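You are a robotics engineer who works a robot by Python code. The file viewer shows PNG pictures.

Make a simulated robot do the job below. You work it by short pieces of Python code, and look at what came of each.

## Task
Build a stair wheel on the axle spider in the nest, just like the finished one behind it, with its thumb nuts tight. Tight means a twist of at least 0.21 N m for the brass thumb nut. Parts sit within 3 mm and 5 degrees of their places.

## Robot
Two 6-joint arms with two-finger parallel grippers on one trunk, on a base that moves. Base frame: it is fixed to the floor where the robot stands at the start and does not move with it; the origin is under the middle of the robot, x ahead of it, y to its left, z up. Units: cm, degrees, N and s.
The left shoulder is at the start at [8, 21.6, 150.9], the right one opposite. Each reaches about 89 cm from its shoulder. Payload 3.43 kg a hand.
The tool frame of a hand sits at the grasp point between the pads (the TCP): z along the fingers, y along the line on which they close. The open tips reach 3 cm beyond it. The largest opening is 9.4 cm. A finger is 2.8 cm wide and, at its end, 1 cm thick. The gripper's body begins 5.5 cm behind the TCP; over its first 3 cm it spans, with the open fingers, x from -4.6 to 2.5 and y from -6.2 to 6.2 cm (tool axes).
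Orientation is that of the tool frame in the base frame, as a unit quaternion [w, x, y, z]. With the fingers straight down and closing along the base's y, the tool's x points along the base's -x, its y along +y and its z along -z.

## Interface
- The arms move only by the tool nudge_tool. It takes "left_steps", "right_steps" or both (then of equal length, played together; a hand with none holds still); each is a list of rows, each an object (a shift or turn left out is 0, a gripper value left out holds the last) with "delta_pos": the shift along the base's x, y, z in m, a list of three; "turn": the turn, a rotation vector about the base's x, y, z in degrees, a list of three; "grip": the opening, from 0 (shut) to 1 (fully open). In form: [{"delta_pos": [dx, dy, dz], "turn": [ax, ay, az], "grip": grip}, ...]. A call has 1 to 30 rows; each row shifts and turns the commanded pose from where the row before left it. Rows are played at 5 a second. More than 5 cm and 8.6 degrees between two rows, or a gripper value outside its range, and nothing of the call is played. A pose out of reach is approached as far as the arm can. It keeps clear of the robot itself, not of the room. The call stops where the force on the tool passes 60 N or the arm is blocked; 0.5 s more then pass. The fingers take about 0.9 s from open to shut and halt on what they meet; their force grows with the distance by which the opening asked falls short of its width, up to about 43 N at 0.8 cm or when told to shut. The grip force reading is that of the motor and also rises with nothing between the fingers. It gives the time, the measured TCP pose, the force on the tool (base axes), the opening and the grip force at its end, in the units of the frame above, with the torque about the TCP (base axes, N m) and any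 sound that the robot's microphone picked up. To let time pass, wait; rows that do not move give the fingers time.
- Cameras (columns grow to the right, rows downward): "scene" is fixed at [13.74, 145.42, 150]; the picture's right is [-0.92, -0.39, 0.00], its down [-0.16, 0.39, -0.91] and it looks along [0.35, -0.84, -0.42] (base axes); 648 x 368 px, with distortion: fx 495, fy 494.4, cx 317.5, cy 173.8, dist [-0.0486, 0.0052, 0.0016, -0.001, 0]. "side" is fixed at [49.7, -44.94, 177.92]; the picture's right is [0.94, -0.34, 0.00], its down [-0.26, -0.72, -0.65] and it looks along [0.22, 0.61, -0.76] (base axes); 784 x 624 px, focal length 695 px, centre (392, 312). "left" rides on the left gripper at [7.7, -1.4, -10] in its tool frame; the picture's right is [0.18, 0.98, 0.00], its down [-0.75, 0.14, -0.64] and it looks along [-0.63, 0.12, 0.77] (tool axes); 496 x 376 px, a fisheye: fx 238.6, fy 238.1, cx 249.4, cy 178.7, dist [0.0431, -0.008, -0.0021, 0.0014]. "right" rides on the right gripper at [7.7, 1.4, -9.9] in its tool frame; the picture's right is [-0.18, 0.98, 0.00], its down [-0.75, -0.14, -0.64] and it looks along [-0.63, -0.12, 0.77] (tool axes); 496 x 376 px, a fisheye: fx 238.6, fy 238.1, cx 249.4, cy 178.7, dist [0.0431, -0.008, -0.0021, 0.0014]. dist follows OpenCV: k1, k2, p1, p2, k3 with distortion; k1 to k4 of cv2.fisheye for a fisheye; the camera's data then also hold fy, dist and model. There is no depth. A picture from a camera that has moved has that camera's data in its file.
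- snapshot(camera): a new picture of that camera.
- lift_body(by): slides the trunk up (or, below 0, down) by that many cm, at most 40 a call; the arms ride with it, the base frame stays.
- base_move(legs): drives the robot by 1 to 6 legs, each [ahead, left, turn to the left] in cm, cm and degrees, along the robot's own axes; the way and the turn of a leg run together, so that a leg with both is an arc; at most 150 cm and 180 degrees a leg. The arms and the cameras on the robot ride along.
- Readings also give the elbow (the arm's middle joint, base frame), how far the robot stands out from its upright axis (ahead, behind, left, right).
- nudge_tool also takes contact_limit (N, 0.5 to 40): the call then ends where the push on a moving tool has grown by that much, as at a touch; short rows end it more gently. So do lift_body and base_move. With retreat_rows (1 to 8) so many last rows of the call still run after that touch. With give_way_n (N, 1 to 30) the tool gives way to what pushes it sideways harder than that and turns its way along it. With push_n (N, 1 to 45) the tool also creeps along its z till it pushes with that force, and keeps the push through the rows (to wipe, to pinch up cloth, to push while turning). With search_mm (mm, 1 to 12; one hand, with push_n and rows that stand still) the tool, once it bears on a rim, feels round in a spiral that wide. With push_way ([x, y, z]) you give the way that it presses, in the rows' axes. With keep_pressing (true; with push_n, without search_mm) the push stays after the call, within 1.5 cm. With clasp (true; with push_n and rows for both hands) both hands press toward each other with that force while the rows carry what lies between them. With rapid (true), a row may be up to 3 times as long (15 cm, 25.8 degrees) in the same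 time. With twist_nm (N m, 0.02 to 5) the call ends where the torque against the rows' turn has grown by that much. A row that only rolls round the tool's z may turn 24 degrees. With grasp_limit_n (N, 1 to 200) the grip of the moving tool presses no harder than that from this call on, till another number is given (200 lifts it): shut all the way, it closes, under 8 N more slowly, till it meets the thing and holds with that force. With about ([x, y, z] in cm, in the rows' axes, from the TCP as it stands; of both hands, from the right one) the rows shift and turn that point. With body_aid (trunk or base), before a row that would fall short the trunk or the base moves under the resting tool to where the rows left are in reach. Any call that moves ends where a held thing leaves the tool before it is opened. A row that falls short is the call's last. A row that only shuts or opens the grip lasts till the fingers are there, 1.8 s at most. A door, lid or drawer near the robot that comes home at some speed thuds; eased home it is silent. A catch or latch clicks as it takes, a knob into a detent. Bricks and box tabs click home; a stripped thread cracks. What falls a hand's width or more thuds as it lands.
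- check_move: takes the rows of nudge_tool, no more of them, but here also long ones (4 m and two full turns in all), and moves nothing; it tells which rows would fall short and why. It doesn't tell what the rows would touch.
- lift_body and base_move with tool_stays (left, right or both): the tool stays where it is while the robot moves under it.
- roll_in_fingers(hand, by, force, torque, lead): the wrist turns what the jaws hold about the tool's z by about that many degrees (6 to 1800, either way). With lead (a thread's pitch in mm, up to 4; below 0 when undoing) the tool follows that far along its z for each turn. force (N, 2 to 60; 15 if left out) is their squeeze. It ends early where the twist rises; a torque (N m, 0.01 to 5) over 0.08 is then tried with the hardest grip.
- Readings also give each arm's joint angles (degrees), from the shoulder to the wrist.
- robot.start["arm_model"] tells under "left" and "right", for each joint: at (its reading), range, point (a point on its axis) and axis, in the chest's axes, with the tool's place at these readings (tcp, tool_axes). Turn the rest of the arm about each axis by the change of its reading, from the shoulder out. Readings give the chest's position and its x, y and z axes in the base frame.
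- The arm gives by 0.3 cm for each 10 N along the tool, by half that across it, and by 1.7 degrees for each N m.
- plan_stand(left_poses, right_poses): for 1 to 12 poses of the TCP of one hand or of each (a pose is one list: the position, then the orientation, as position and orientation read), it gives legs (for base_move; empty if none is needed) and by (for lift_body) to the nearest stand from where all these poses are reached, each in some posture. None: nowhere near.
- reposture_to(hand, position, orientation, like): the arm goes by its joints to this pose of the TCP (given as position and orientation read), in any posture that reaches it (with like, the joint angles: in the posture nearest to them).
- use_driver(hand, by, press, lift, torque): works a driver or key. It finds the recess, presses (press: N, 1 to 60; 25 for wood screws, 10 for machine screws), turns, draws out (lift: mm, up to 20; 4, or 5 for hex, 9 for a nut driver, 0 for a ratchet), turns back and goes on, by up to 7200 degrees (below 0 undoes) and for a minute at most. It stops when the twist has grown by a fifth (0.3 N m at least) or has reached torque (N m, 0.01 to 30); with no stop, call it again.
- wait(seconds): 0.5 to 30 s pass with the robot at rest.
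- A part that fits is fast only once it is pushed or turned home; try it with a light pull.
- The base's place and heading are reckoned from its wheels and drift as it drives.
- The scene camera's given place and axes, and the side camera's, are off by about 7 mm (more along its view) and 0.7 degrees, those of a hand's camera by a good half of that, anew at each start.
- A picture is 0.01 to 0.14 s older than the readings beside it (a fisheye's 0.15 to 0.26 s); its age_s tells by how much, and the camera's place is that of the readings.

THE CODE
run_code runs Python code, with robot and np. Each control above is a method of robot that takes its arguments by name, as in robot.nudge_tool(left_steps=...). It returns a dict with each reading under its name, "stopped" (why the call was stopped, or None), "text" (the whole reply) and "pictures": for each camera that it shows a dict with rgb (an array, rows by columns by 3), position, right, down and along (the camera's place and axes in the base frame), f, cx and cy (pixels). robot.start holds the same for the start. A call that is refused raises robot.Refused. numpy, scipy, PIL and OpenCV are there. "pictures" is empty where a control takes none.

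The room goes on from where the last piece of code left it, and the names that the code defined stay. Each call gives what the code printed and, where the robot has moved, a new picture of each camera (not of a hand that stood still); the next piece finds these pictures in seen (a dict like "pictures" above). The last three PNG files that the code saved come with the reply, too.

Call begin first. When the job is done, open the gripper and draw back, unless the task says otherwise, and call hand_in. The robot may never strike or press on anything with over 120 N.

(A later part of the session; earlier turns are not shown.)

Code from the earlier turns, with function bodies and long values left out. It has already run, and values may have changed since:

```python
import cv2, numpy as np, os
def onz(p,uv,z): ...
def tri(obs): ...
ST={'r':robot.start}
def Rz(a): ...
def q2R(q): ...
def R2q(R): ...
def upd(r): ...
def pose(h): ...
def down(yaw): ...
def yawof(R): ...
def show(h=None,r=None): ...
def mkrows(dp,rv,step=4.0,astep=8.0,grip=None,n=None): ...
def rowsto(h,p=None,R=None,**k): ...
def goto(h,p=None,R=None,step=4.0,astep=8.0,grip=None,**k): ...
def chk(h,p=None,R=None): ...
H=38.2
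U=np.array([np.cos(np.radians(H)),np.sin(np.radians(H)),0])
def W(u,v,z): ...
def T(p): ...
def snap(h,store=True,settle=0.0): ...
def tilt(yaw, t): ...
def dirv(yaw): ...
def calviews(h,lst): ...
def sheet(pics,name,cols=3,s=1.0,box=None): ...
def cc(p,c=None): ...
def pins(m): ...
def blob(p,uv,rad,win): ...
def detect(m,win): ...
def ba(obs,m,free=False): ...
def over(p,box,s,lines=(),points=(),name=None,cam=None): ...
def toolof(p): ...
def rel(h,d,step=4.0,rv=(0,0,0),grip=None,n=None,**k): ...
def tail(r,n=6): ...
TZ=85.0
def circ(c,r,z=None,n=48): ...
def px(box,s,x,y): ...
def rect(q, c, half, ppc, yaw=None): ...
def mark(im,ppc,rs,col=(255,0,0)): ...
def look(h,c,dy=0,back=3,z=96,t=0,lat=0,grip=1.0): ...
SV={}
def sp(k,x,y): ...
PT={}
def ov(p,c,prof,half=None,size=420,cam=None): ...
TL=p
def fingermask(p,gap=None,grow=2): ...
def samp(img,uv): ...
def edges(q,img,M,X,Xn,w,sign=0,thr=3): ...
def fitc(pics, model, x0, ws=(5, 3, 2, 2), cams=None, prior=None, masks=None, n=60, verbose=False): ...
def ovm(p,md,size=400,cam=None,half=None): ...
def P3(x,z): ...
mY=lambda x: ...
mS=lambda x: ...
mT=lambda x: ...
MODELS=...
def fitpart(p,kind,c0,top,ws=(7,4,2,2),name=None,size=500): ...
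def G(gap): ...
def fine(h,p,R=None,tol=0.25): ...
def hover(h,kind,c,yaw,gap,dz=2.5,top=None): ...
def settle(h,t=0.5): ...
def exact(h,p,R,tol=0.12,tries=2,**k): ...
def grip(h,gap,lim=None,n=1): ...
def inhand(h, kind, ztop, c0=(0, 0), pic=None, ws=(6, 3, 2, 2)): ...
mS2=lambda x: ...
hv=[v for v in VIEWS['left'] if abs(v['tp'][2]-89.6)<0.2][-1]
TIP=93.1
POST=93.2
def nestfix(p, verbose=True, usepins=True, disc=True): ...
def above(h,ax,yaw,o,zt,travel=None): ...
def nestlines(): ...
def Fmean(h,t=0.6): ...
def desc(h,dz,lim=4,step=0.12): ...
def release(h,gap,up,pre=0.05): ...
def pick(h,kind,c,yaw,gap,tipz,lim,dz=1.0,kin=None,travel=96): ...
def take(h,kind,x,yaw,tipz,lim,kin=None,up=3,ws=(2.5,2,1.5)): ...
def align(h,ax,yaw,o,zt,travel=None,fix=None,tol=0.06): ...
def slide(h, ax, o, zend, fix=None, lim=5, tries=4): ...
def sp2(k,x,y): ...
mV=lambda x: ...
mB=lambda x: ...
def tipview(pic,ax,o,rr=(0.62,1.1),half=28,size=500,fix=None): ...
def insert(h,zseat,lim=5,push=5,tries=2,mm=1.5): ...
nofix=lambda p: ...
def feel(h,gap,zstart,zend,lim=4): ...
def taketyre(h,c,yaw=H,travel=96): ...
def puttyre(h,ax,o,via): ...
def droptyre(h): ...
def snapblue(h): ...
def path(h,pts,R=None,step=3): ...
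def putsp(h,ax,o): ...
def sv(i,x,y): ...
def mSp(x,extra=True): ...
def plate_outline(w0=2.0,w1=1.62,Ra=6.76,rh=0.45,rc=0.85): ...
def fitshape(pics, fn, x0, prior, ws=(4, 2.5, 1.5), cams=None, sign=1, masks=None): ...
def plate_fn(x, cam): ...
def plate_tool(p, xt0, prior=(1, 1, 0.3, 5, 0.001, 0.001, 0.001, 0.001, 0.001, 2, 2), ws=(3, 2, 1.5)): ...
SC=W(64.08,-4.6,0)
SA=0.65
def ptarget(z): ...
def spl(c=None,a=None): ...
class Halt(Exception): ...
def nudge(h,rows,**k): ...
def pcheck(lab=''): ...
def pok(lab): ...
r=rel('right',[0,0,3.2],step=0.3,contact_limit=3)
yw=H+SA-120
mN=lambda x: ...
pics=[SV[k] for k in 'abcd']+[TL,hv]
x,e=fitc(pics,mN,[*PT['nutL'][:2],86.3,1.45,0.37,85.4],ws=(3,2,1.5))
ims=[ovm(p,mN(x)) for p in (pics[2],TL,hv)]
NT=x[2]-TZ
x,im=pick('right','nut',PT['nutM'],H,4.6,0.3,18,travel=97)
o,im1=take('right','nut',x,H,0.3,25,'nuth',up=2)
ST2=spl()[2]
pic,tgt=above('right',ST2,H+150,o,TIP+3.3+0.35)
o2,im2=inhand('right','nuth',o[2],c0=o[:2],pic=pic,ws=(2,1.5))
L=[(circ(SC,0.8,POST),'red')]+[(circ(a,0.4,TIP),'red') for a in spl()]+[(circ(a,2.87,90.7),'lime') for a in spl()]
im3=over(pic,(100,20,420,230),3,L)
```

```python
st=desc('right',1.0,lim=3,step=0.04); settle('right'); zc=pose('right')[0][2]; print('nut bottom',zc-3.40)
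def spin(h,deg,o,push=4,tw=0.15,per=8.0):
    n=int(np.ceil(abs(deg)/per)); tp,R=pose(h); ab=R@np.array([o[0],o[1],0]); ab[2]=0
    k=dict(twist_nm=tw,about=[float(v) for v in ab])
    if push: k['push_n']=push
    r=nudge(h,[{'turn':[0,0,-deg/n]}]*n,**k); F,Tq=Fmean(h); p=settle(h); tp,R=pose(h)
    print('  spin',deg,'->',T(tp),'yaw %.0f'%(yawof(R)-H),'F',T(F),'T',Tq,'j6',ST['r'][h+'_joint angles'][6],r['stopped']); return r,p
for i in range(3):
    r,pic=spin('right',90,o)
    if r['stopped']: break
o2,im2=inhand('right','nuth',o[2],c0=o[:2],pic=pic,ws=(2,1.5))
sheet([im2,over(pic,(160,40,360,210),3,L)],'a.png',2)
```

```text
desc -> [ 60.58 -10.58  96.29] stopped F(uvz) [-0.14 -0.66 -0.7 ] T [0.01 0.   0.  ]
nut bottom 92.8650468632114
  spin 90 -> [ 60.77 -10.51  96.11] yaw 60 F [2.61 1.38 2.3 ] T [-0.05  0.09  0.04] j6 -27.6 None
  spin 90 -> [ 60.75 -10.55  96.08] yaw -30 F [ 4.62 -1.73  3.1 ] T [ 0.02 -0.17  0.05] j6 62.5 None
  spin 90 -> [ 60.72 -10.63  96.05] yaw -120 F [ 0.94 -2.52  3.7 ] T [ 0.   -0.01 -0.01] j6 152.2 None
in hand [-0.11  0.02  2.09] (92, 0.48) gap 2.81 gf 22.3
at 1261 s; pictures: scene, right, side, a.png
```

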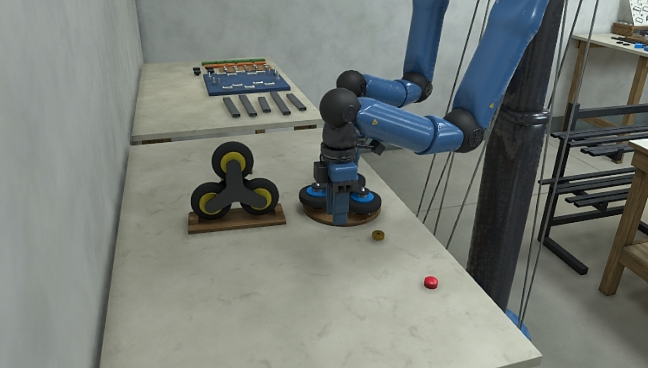

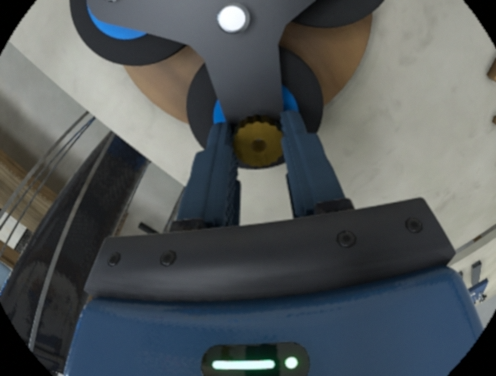

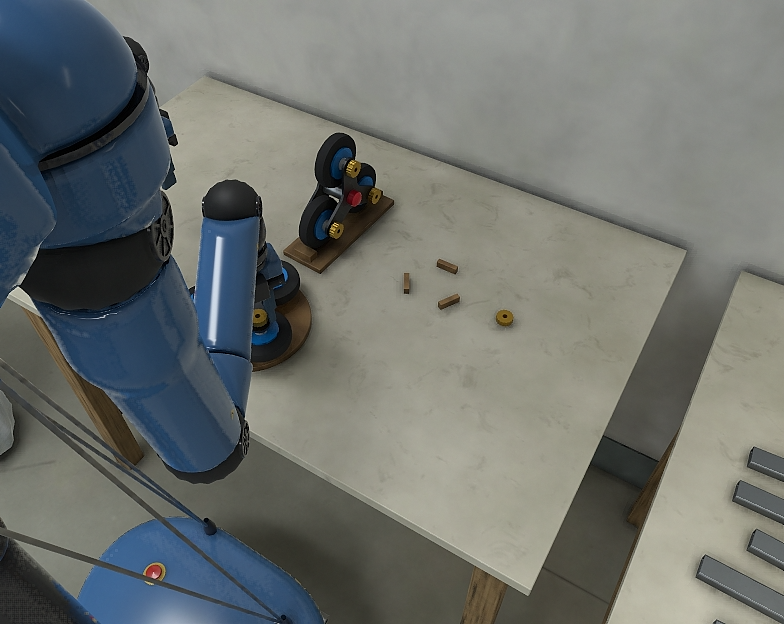

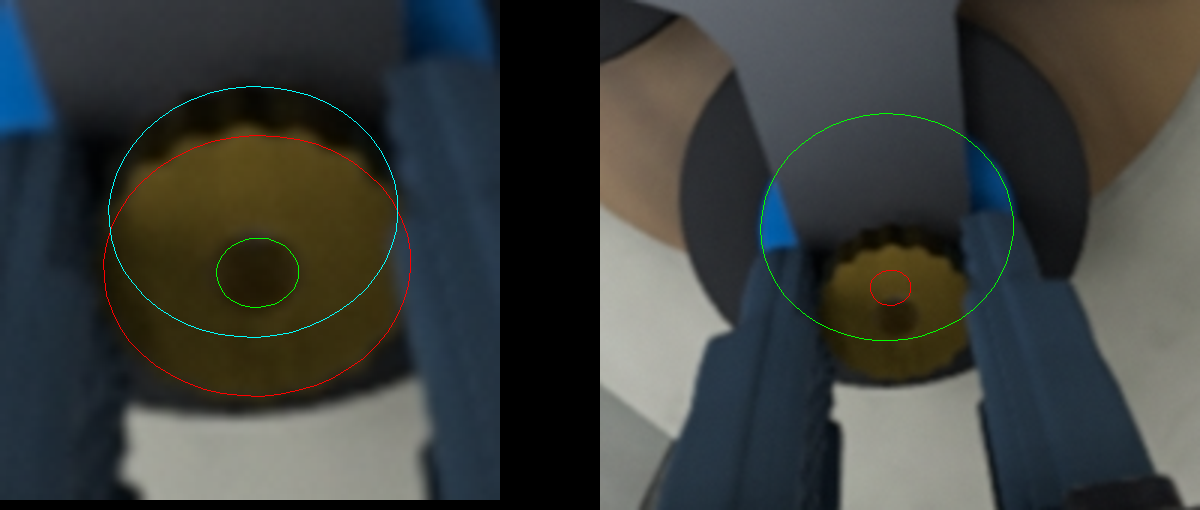

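```python
rel('right',[0,0,0.2],n=4); F,Tq=Fmean('right'); print('pull',T(F),pose('right')[0][2])
rel('right',[0,0,-0.08],n=2)
grip('right',4.2,n=2); settle('right'); z=pose('right')[0][2]
c=W(60.75,-10.55,0)
goto('right',P3(c,z),down(H-30)); pic=exact('right',P3(c,96.1),down(H+60))
x,e,im=fitpart(pic,'nuth',c,93.98,ws=(3,2,1.5)); tp,R=toolof(pic); print(T(x),e,'in tool',R.T@(x-tp)); show('right')
sheet([im,over(pic,(160,40,360,210),3)],'a.png',2)
```

```text
pull [ 1.49 -2.32 -1.2 ] 96.04
[ 60.81 -10.41  93.98] (116, 0.68) in tool [-0.09  0.14  2.24]
right p [54.34 29.34 96.13] yaw 98.0 zax [ 0.  0. -1.] F [-0.4, -0.2, 0.4] T [-0.01, -0.03, -0.01] gap 4.25 gf 0.0 J [-32.4, 1.5, 0.0, 107.4, -0.2, -108.7, -27.6]
  stopped: None | t 1270.6 chest [22.85, 7.53, 145.94]
at 1271 s; pictures: scene, right, side, a.png
```

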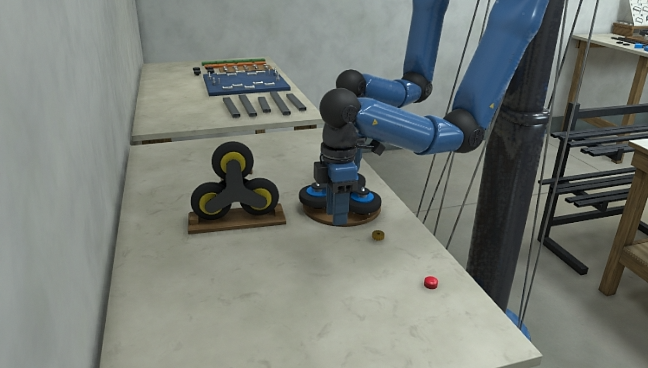

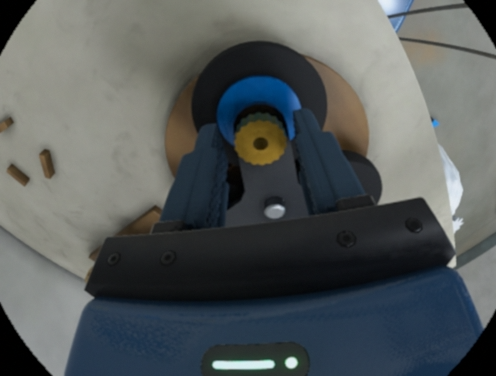

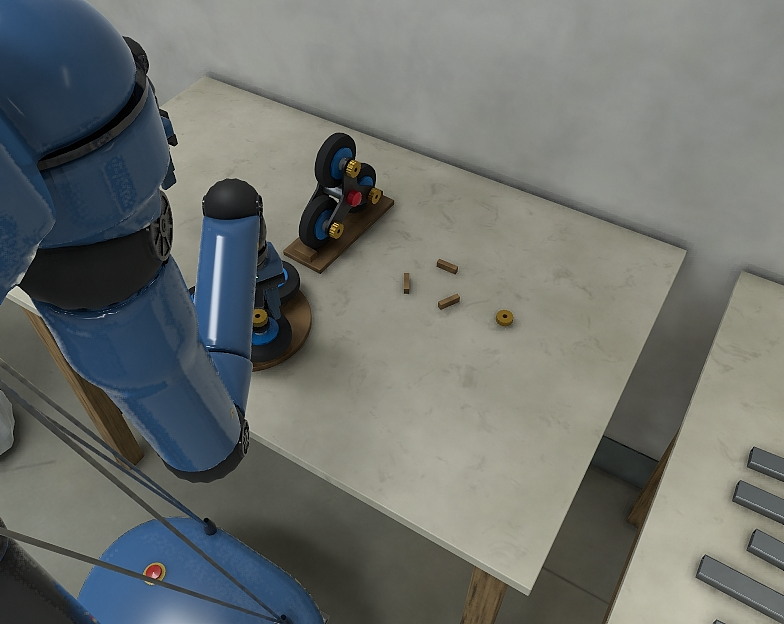

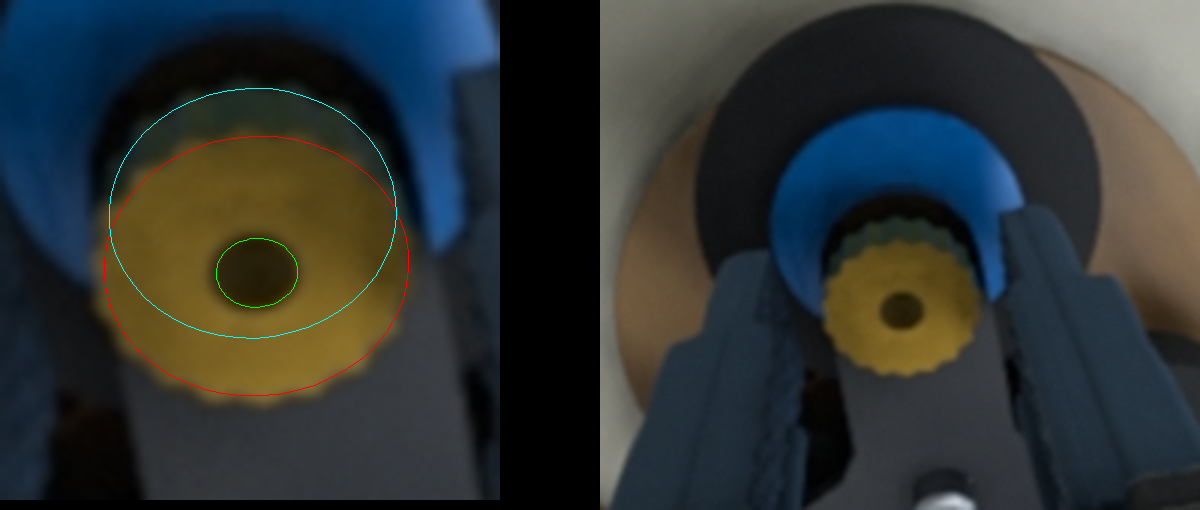

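```python
MODELS['nuth']=dict(h=1.31,m=lambda c,t:[(P3(c,t),1.48,'all',0),(P3(c,t),0.4,'all',1)])
def centre(h,top,n=3,tol=0.07):
    for i in range(n):
        pic=settle(h); tp,R=toolof(pic); x,e,im=fitpart(pic,'nuth',tp,top,ws=(4,2,1.5)); d=x-(tp+R[:,2]*(tp[2]-top)); d[2]=0
        print('  nut off',T(d)[:2],e)
        if np.linalg.norm(d)<tol or i==n-1: break
        rel(h,d)
    return im
im=centre('right',93.98)
r=upd(robot.roll_in_fingers(hand='right',by=400,force=15,torque=0.3,lead=1.25)); tail(r); show('right')
pic=settle('right'); sheet([im,over(pic,(160,40,360,210),3)],'a.png',2)
```

```text
nut off [-0.04  0.13] (120, 0.28)
  nut off [-0.04 -0.07] (120, 0.25)
  nut off [ 0.03 -0.03] (120, 0.19)
   fingers rolled: 400.0 | strokes: 4
right p [54.16 29.14 96.05] yaw 58.1 zax [ 0.01 -0.   -1.  ] F [-0.2, 0.6, -0.3] T [-0.03, 0.01, 0.05] gap 4.45 gf 0.1 J [-32.6, 1.3, 0.0, 107.5, -0.3, -108.8, 12.7]
  stopped: None | t 1302.0 chest [22.85, 7.53, 145.94]
at 1303 s; pictures: scene, right, side, a.png
```

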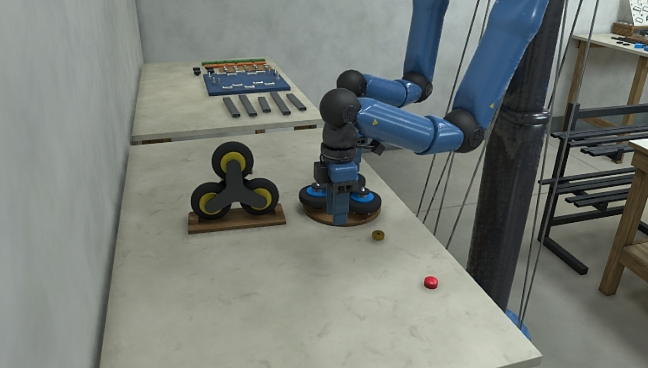

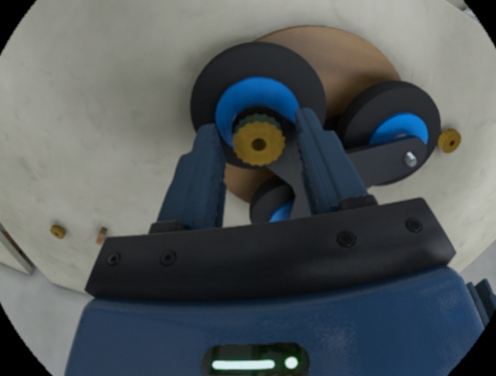

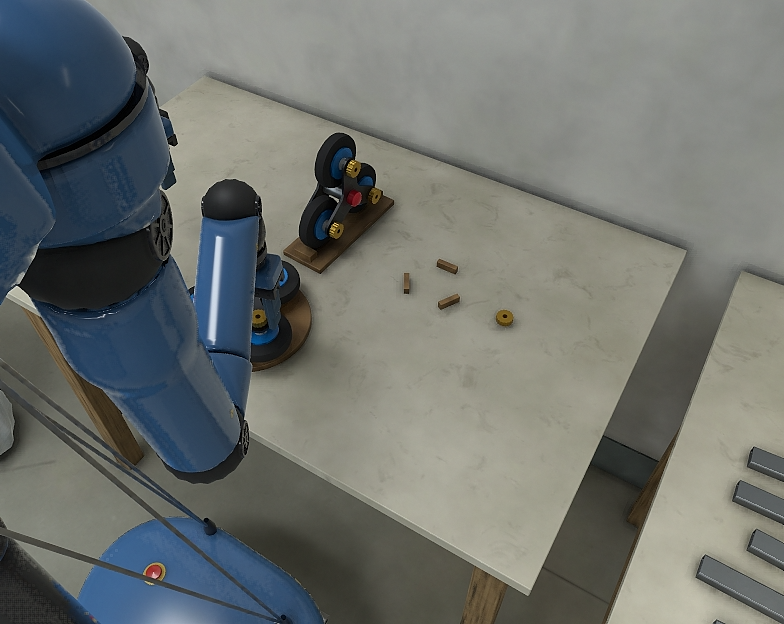

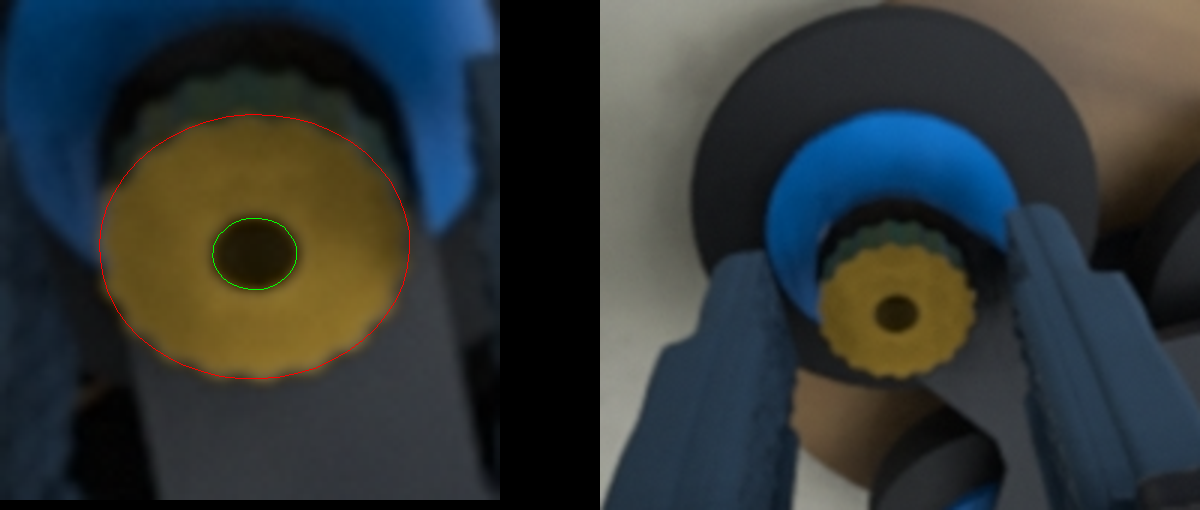

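```python
p_,_=pose('right'); goto('right',p_,down(H+60)); im=centre('right',93.85)
r=upd(robot.roll_in_fingers(hand='right',by=1200,force=15,torque=0.3,lead=1.25)); tail(r); show('right')
pic=settle('right'); sheet([im,over(pic,(160,40,360,210),3)],'a.png',2)
```

```text
nut off [0.06 0.  ] (120, 0.22)
   fingers rolled: 801.0 | strokes: 8 | stopped: the twist at the wrist rose to the torque asked for
right p [54.12 29.1  95.78] yaw -22.7 zax [ 0.01 -0.   -1.  ] F [-0.5, 0.0, 0.1] T [0.04, 0.01, -0.05] gap 4.5 gf 0.1 J [-32.9, 1.2, 0.0, 107.2, -0.7, -108.3, 93.6]
  stopped: the twist at the wrist rose to the torque asked for | t 1376.5 chest [22.86, 7.53, 145.94]
at 1377 s; pictures: scene, right, side, a.png
```

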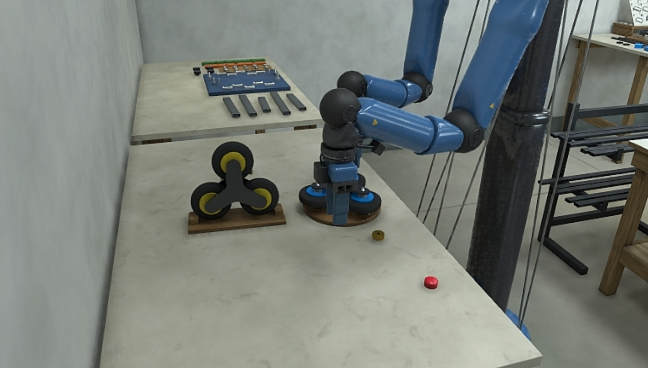

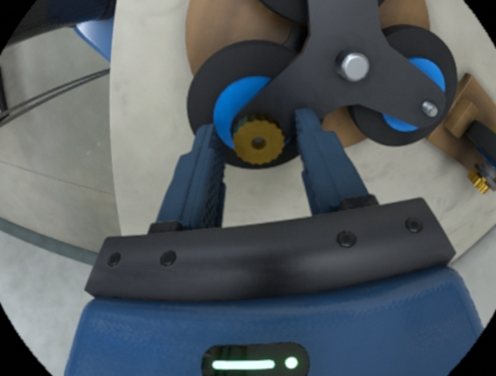

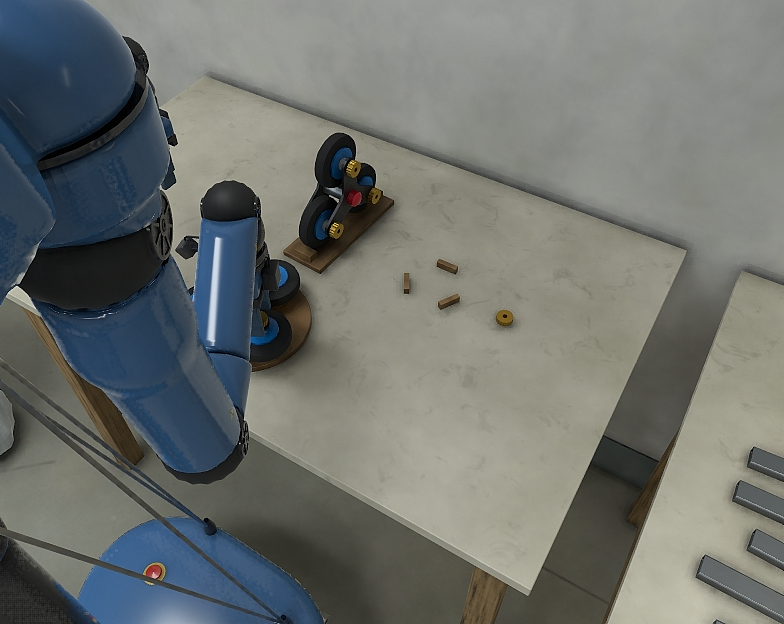

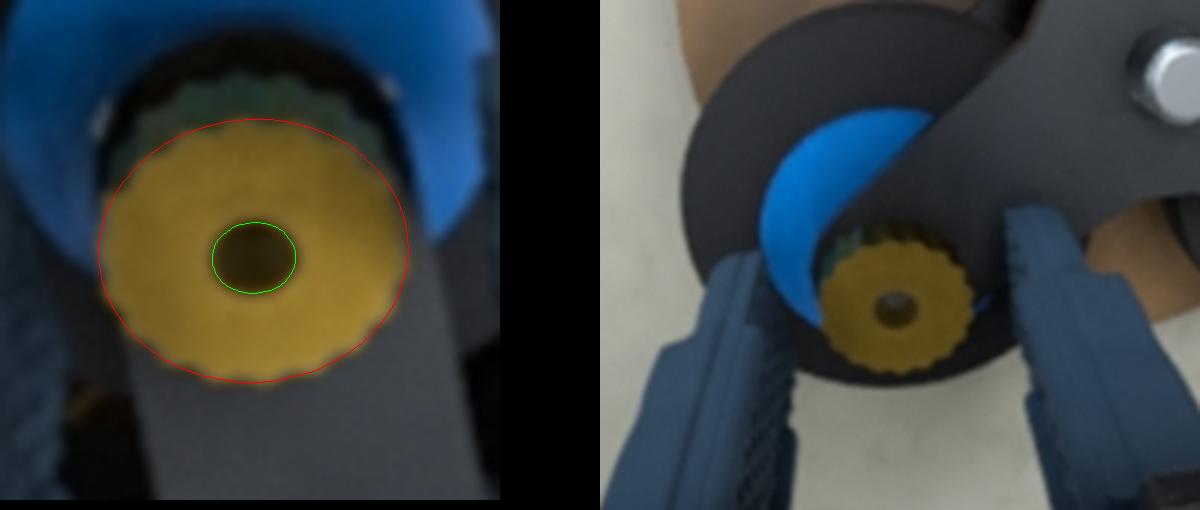

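```python
rel('right',[0,0,3],step=0.5)
goto('right',W(64,-22,99),down(H)); goto('right',W(80,-38,100),down(H))
r=upd(robot.lift_body(by=-3)); tail(r)
x,im1=pick('right','nut',PT['nutR'],H,4.6,0.3,18,travel=95)
o,im2=take('right','nut',x,H,0.3,25,'nuth',up=2)
goto('right',W(72,-26,92),down(H),step=1.5)
r=upd(robot.lift_body(by=3)); tail(r)
goto('right',W(69,-22,98),down(H),step=1)
ST0=spl()[0]
goto('right',P3(ST0,98),down(H+50),step=1.2)
pic,tgt=above('right',ST0,H+110,o,TIP+o[2]+1.31+0.35); show('right')
o2,im3=inhand('right','nuth',o[2],c0=o[:2],pic=pic,ws=(2,1.5))
im4=over(pic,(100,20,420,230),3,L)
sheet([im1,im2,im3],'a.png',3); sheet([im4],'b.png')
```

```text
part [ 87.89 -41.67  86.31] (116, 0.57) tool [ 87.5  -41.5   90.41] off(tool) [-0.4  -0.15  4.1 ]
in hand [-0.06 -0.    2.04] (97, 0.3) gap 2.89 gf 25.4
   
right p [58.36 40.3  96.87] yaw 148.4 zax [ 0. -0. -1.] F [0.4, 0.0, -0.4] T [0.0, -0.02, 0.01] gap 2.89 gf 24.8 J [-32.2, 20.1, 0.0, 84.4, -0.1, -104.6, -78.1]
  stopped: None | t 1410.0 chest [22.86, 7.51, 145.68]
in hand [-0.06 -0.    2.04] (94, 0.25) gap 2.89 gf 24.8
at 1410 s; pictures: scene, right, side, a.png, b.png
```

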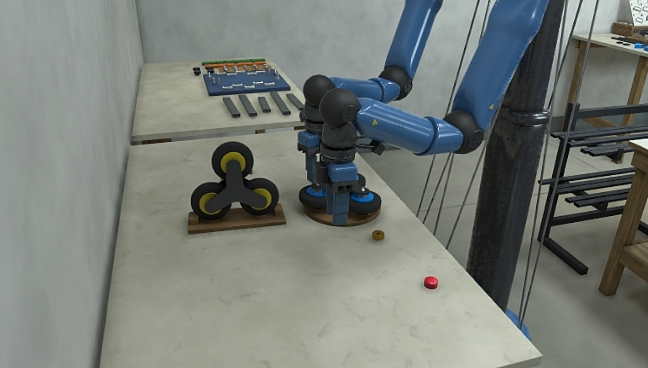

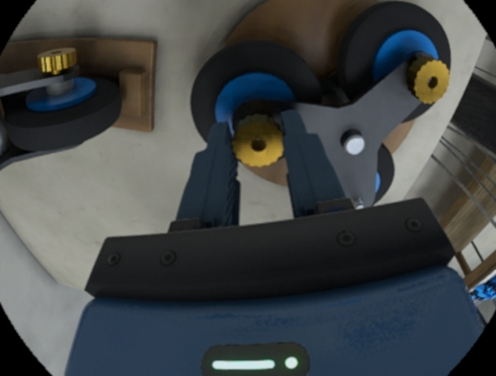

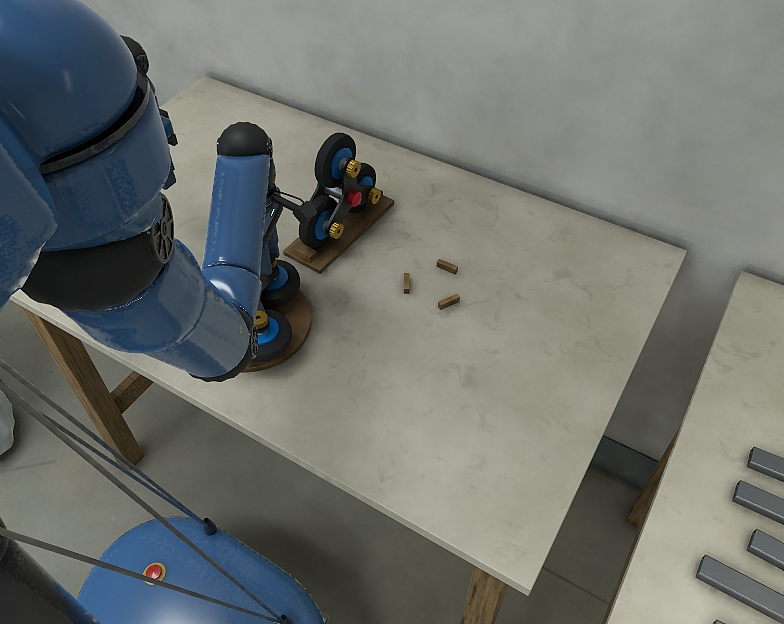

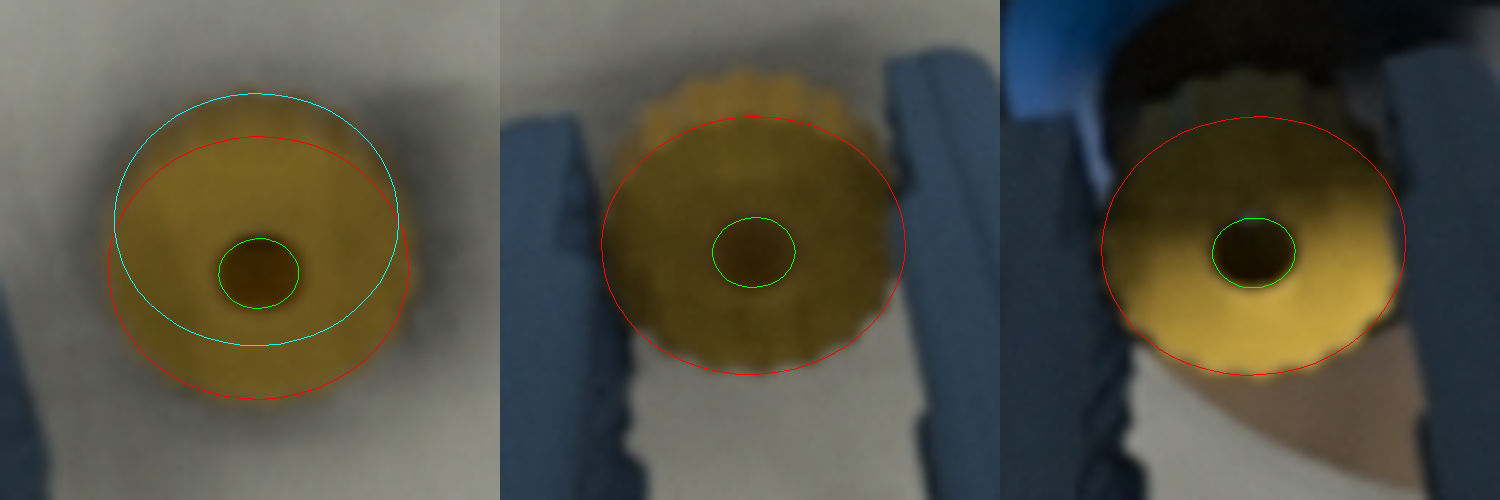

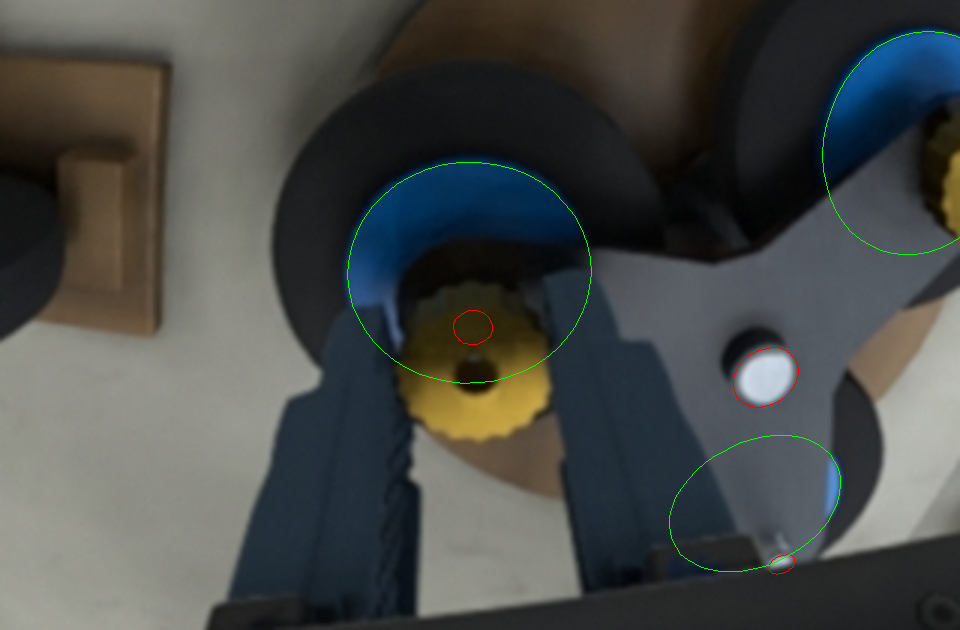

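```python
tp,R=toolof(pic); e=tp+R@o-P3(ST0,0); e[2]=0; print('off',T(e))
if np.linalg.norm(e)>0.08: rel('right',-e*0.8)
st=desc('right',1.0,lim=3,step=0.04); settle('right'); zc=pose('right')[0][2]; print('nut bottom',zc-o[2]-1.31)
for dg in (75,75,80):
    r,pic=spin('right',dg,o)
    if r['stopped']: break
rel('right',[0,0,0.22],n=4); F,Tq=Fmean('right'); print('pull',T(F),pose('right')[0][2])
pic=settle('right'); o2,im2=inhand('right','nuth',o[2],c0=o[:2],pic=pic,ws=(2,1.5))
sheet([im2,over(pic,(160,40,360,210),3,L)],'a.png',2)
```

```text
off [-0.03  0.16  0.  ]
  desc -> [70.87 -4.51 96.03] stopped F(uvz) [ 0.34  0.11 -1.8 ] T [-0.03 -0.    0.03]
nut bottom 92.68696415058162
  spin 75 -> [70.83 -4.6  96.02] yaw 35 F [ 3.67 -2.13  2.2 ] T [-0.02 -0.03  0.04] j6 -2.9 None
  spin 75 -> [70.84 -4.58 95.98] yaw -40 F [ 2.78 -1.8   2.7 ] T [ 0.08 -0.13  0.01] j6 72.3 None
  spin 80 -> [70.93 -4.54 95.99] yaw -120 F [ 2.26 -3.43  3.1 ] T [0.   0.   0.02] j6 152.1 None
pull [ 3.74 -2.69 -1.7 ] 95.86
in hand [-0.11  0.    2.04] (96, 0.32) gap 2.86 gf 24.6
at 1428 s; pictures: scene, right, side, a.png
```

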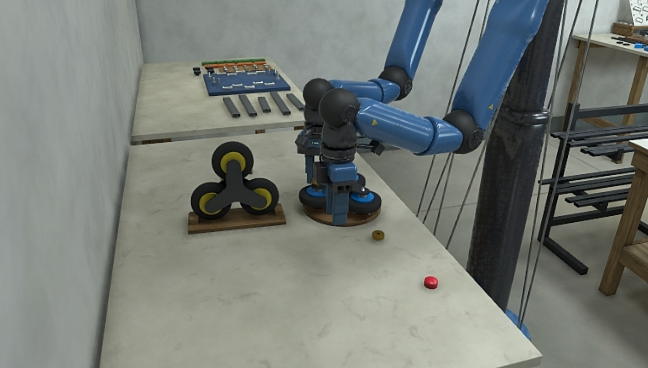

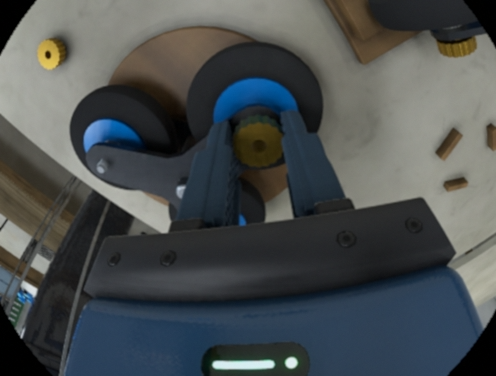

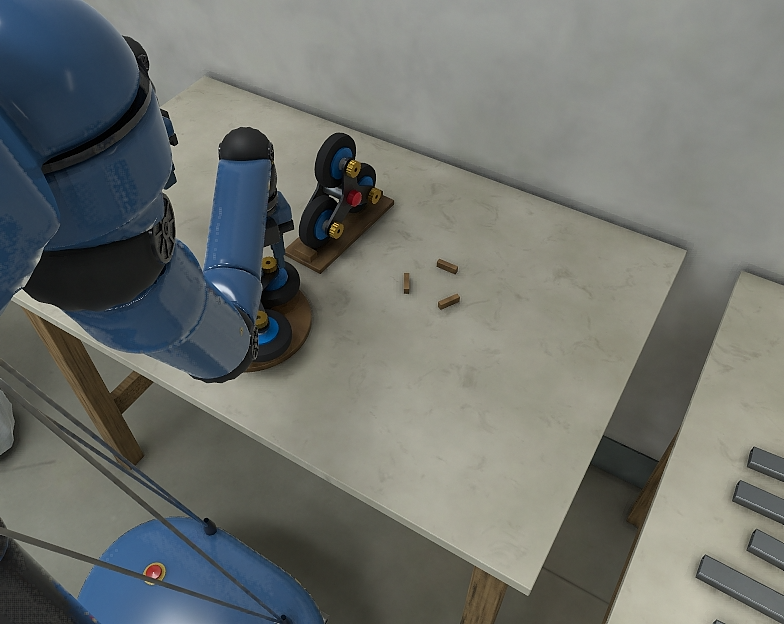

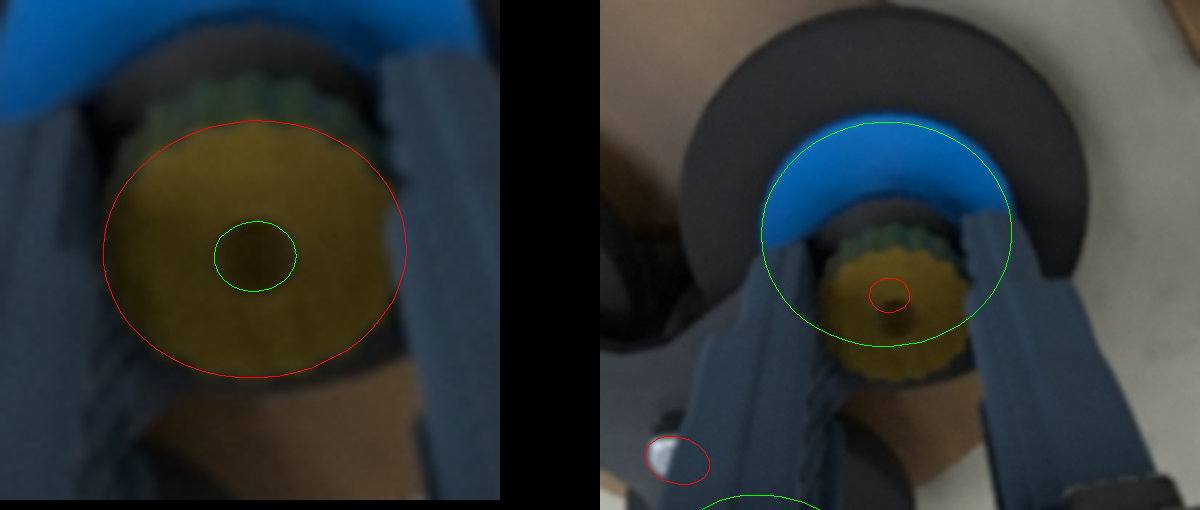

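```python
rel('right',[0,0,-0.08],n=2)
grip('right',4.2,n=2); settle('right')
c=W(70.92,-4.6,0)
goto('right',P3(c,96.05),down(H-30)); pic=exact('right',P3(c,96.05),down(H+60))
im=centre('right',93.95)
r=upd(robot.roll_in_fingers(hand='right',by=1600,force=15,torque=0.3,lead=1.25)); tail(r); show('right')
pic=settle('right'); sheet([im,over(pic,(160,40,360,210),3)],'a.png',2)
```

```text
nut off [-0.07  0.14] (120, 0.33)
  nut off [-0.07  0.14] (120, 0.37)
  nut off [ 0.02 -0.15] (120, 0.31)
   fingers rolled: 1080.0 | strokes: 7
right p [58.51 40.18 95.51] yaw -82.3 zax [ 0.   -0.01 -1.  ] F [-0.4, -0.5, 0.7] T [0.0, 0.03, 0.01] gap 4.51 gf 0.1 J [-32.1, 20.3, 0.0, 81.8, -0.3, -102.7, 152.5]
  stopped: None | t 1503.1 chest [22.68, 7.59, 145.77]
at 1504 s; pictures: scene, right, side, a.png
```

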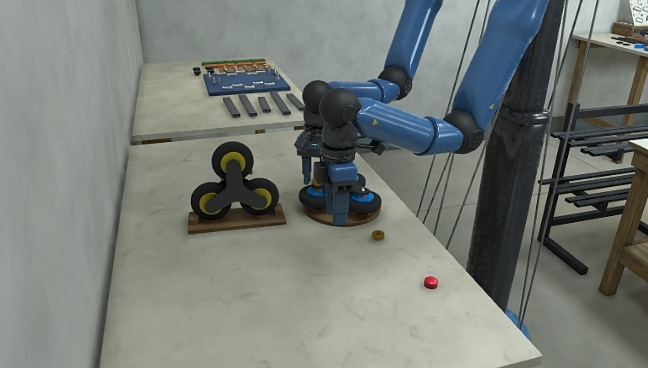

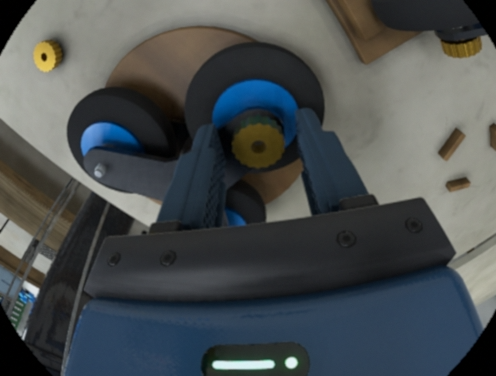

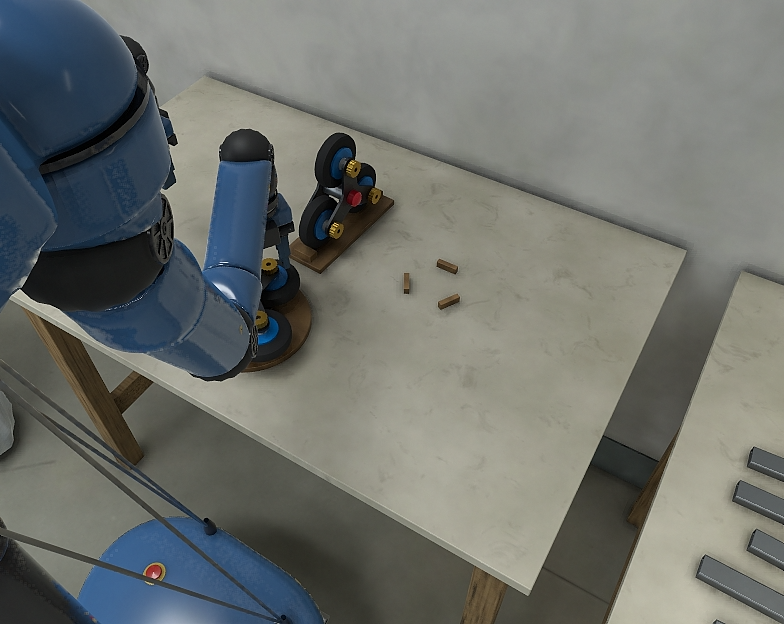

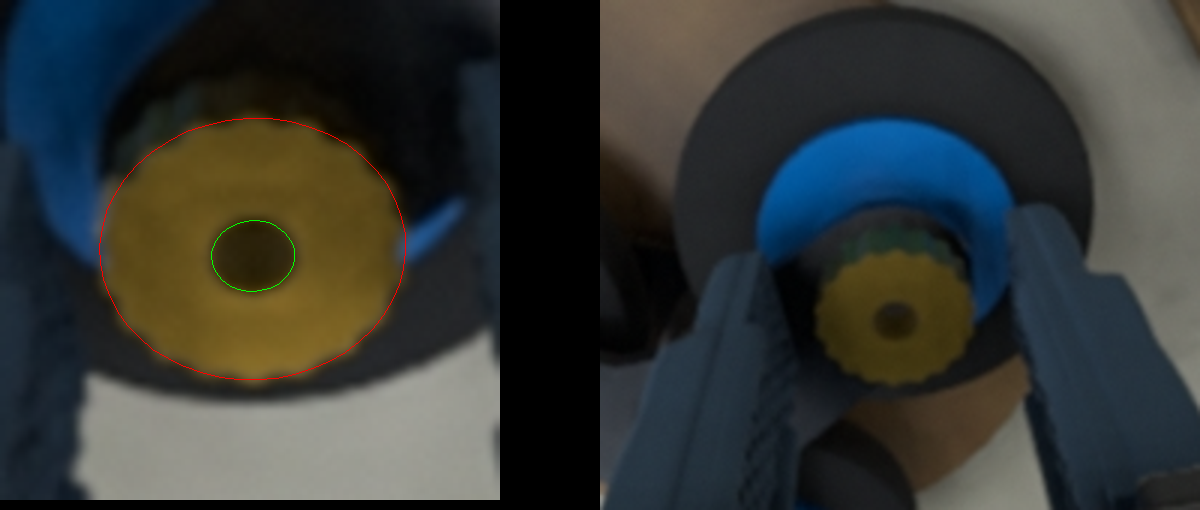

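```python
p_,_=pose('right'); goto('right',P3(p_,95.7),down(H-30)); exact('right',P3(p_,95.7),down(H+60)); im=centre('right',93.63)
r=upd(robot.roll_in_fingers(hand='right',by=500,force=15,torque=0.3,lead=1.25)); tail(r); show('right')
pic=settle('right'); sheet([im,over(pic,(160,40,360,210),3)],'a.png',2)
```

```text
nut off [0.06 0.24] (120, 0.29)
  nut off [-0.06 -0.04] (120, 0.28)
  nut off [0.09 0.08] (120, 0.34)
   fingers rolled: 500.0 | strokes: 4
right p [58.45 40.22 95.67] yaw -41.9 zax [-0.  0. -1.] F [0.9, 1.0, -0.2] T [-0.01, 0.02, -0.03] gap 4.45 gf 0.3 J [-31.9, 19.8, 0.0, 82.7, 0.1, -102.5, 112.1]
  stopped: None | t 1546.6 chest [22.66, 7.56, 145.77]
at 1547 s; pictures: scene, right, side, a.png
```

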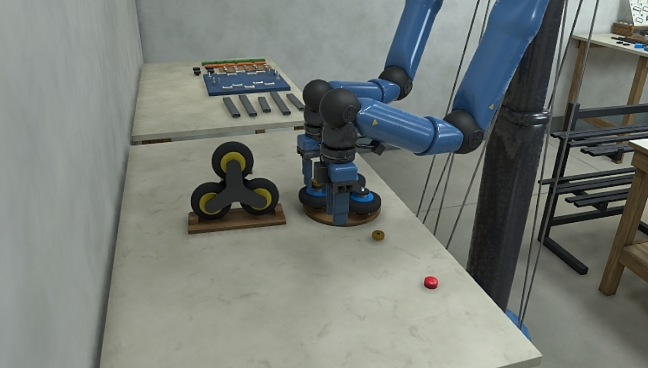

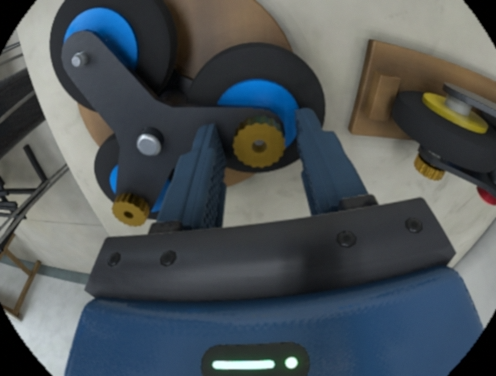

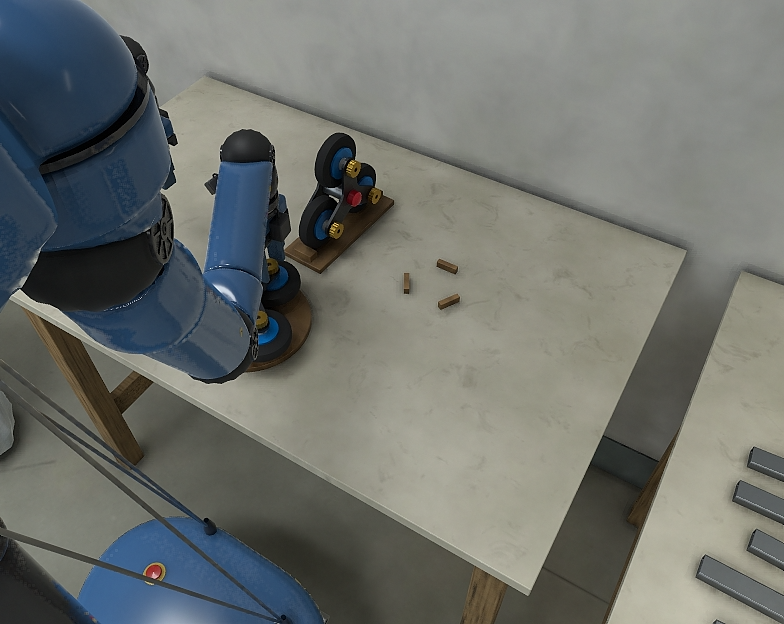

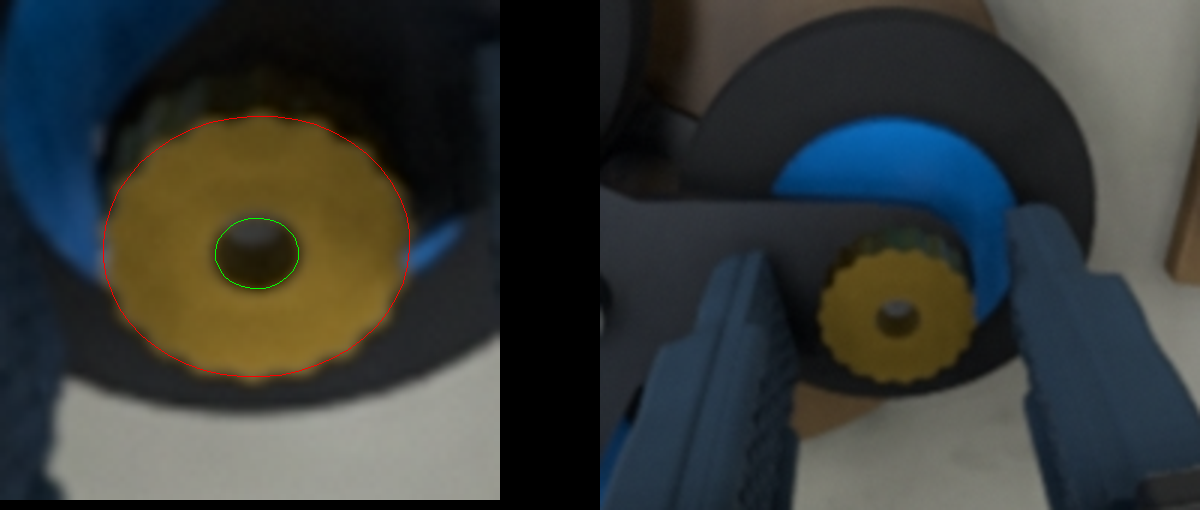

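```python
def twistcheck(h,target=0.29,step=1.0,maxdeg=30,gap=4.3):
    base=np.mean([Fmean(h,1.0)[1][2] for i in range(2)])
    r=grip(h,0,lim=200,n=4); F,Tq=Fmean(h,1.0); print('  base %.3f'%base,'gripped gap',r[h+'_finger_gap'],r[h+'_gripper_force'],'F',T(F),'Tz',Tq[2])
    a=0; log=[]
    while a<maxdeg:
        r=nudge(h,[{'turn':[0,0,-step]},{}]); a+=step; F,Tq=Fmean(h,1.0); tz=Tq[2]-base; log.append((a,round(tz,2),round(yawof(pose(h)[1])-H,1)))
        if tz>=target:
            tz2=np.mean([Fmean(h,1.0)[1][2] for i in range(3)])-base; log.append(('hold',round(tz2,3)))
            if tz2>=target-0.02: break
    print('  ',log,'F',T(F),'gap',ST['r'][h+'_finger_gap'])
    return log
p_,_=pose('right'); exact('right',P3(p_,95.5),down(H-40)); im=centre('right',93.62,n=4,tol=0.08)
lg=twistcheck('right',maxdeg=14)
pic=settle('right'); sheet([im,over(pic,(160,40,360,210),3)],'a.png',2)
```

```text
nut off [ 0.01 -0.08] (120, 0.22)
  nut off [ 0.05 -0.07] (120, 0.32)
  nut off [-0.05  0.05] (120, 0.32)
  base 0.000 gripped gap 2.83 42.9 F [-0.73 -0.44  0.4 ] Tz -0.03
   [(1.0, np.float64(0.07), np.float64(-40.7)), (2.0, np.float64(0.07), np.float64(-41.6)), (3.0, np.float64(0.09), np.float64(-42.6)), (4.0, np.float64(0.09), np.float64(-43.6)), (5.0, np.float64(0.05), np.float64(-44.6)), (6.0, np.float64(0.06), np.float64(-45.9)), (7.0, np.float64(0.08), np.float64(-46.6)), (8.0, np.float64(0.08), np.float64(-47.7)), (9.0, np.float64(0.1), np.float64(-48.8)), (10.0, np.float64(0.09), np.float64(-49.7)), (11.0, np.float64(0.08), np.float64(-50.5)), (12.0, np.float64(0.08), np.float64(-51.6)), (13.0, np.float64(0.09), np.float64(-52.6)), (14.0, np.float64(0.11), np.float64(-53.8))] F [-0.81 -0.38  0.9 ] gap 2.82
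at 1580 s; pictures: scene, right, side, a.png
```

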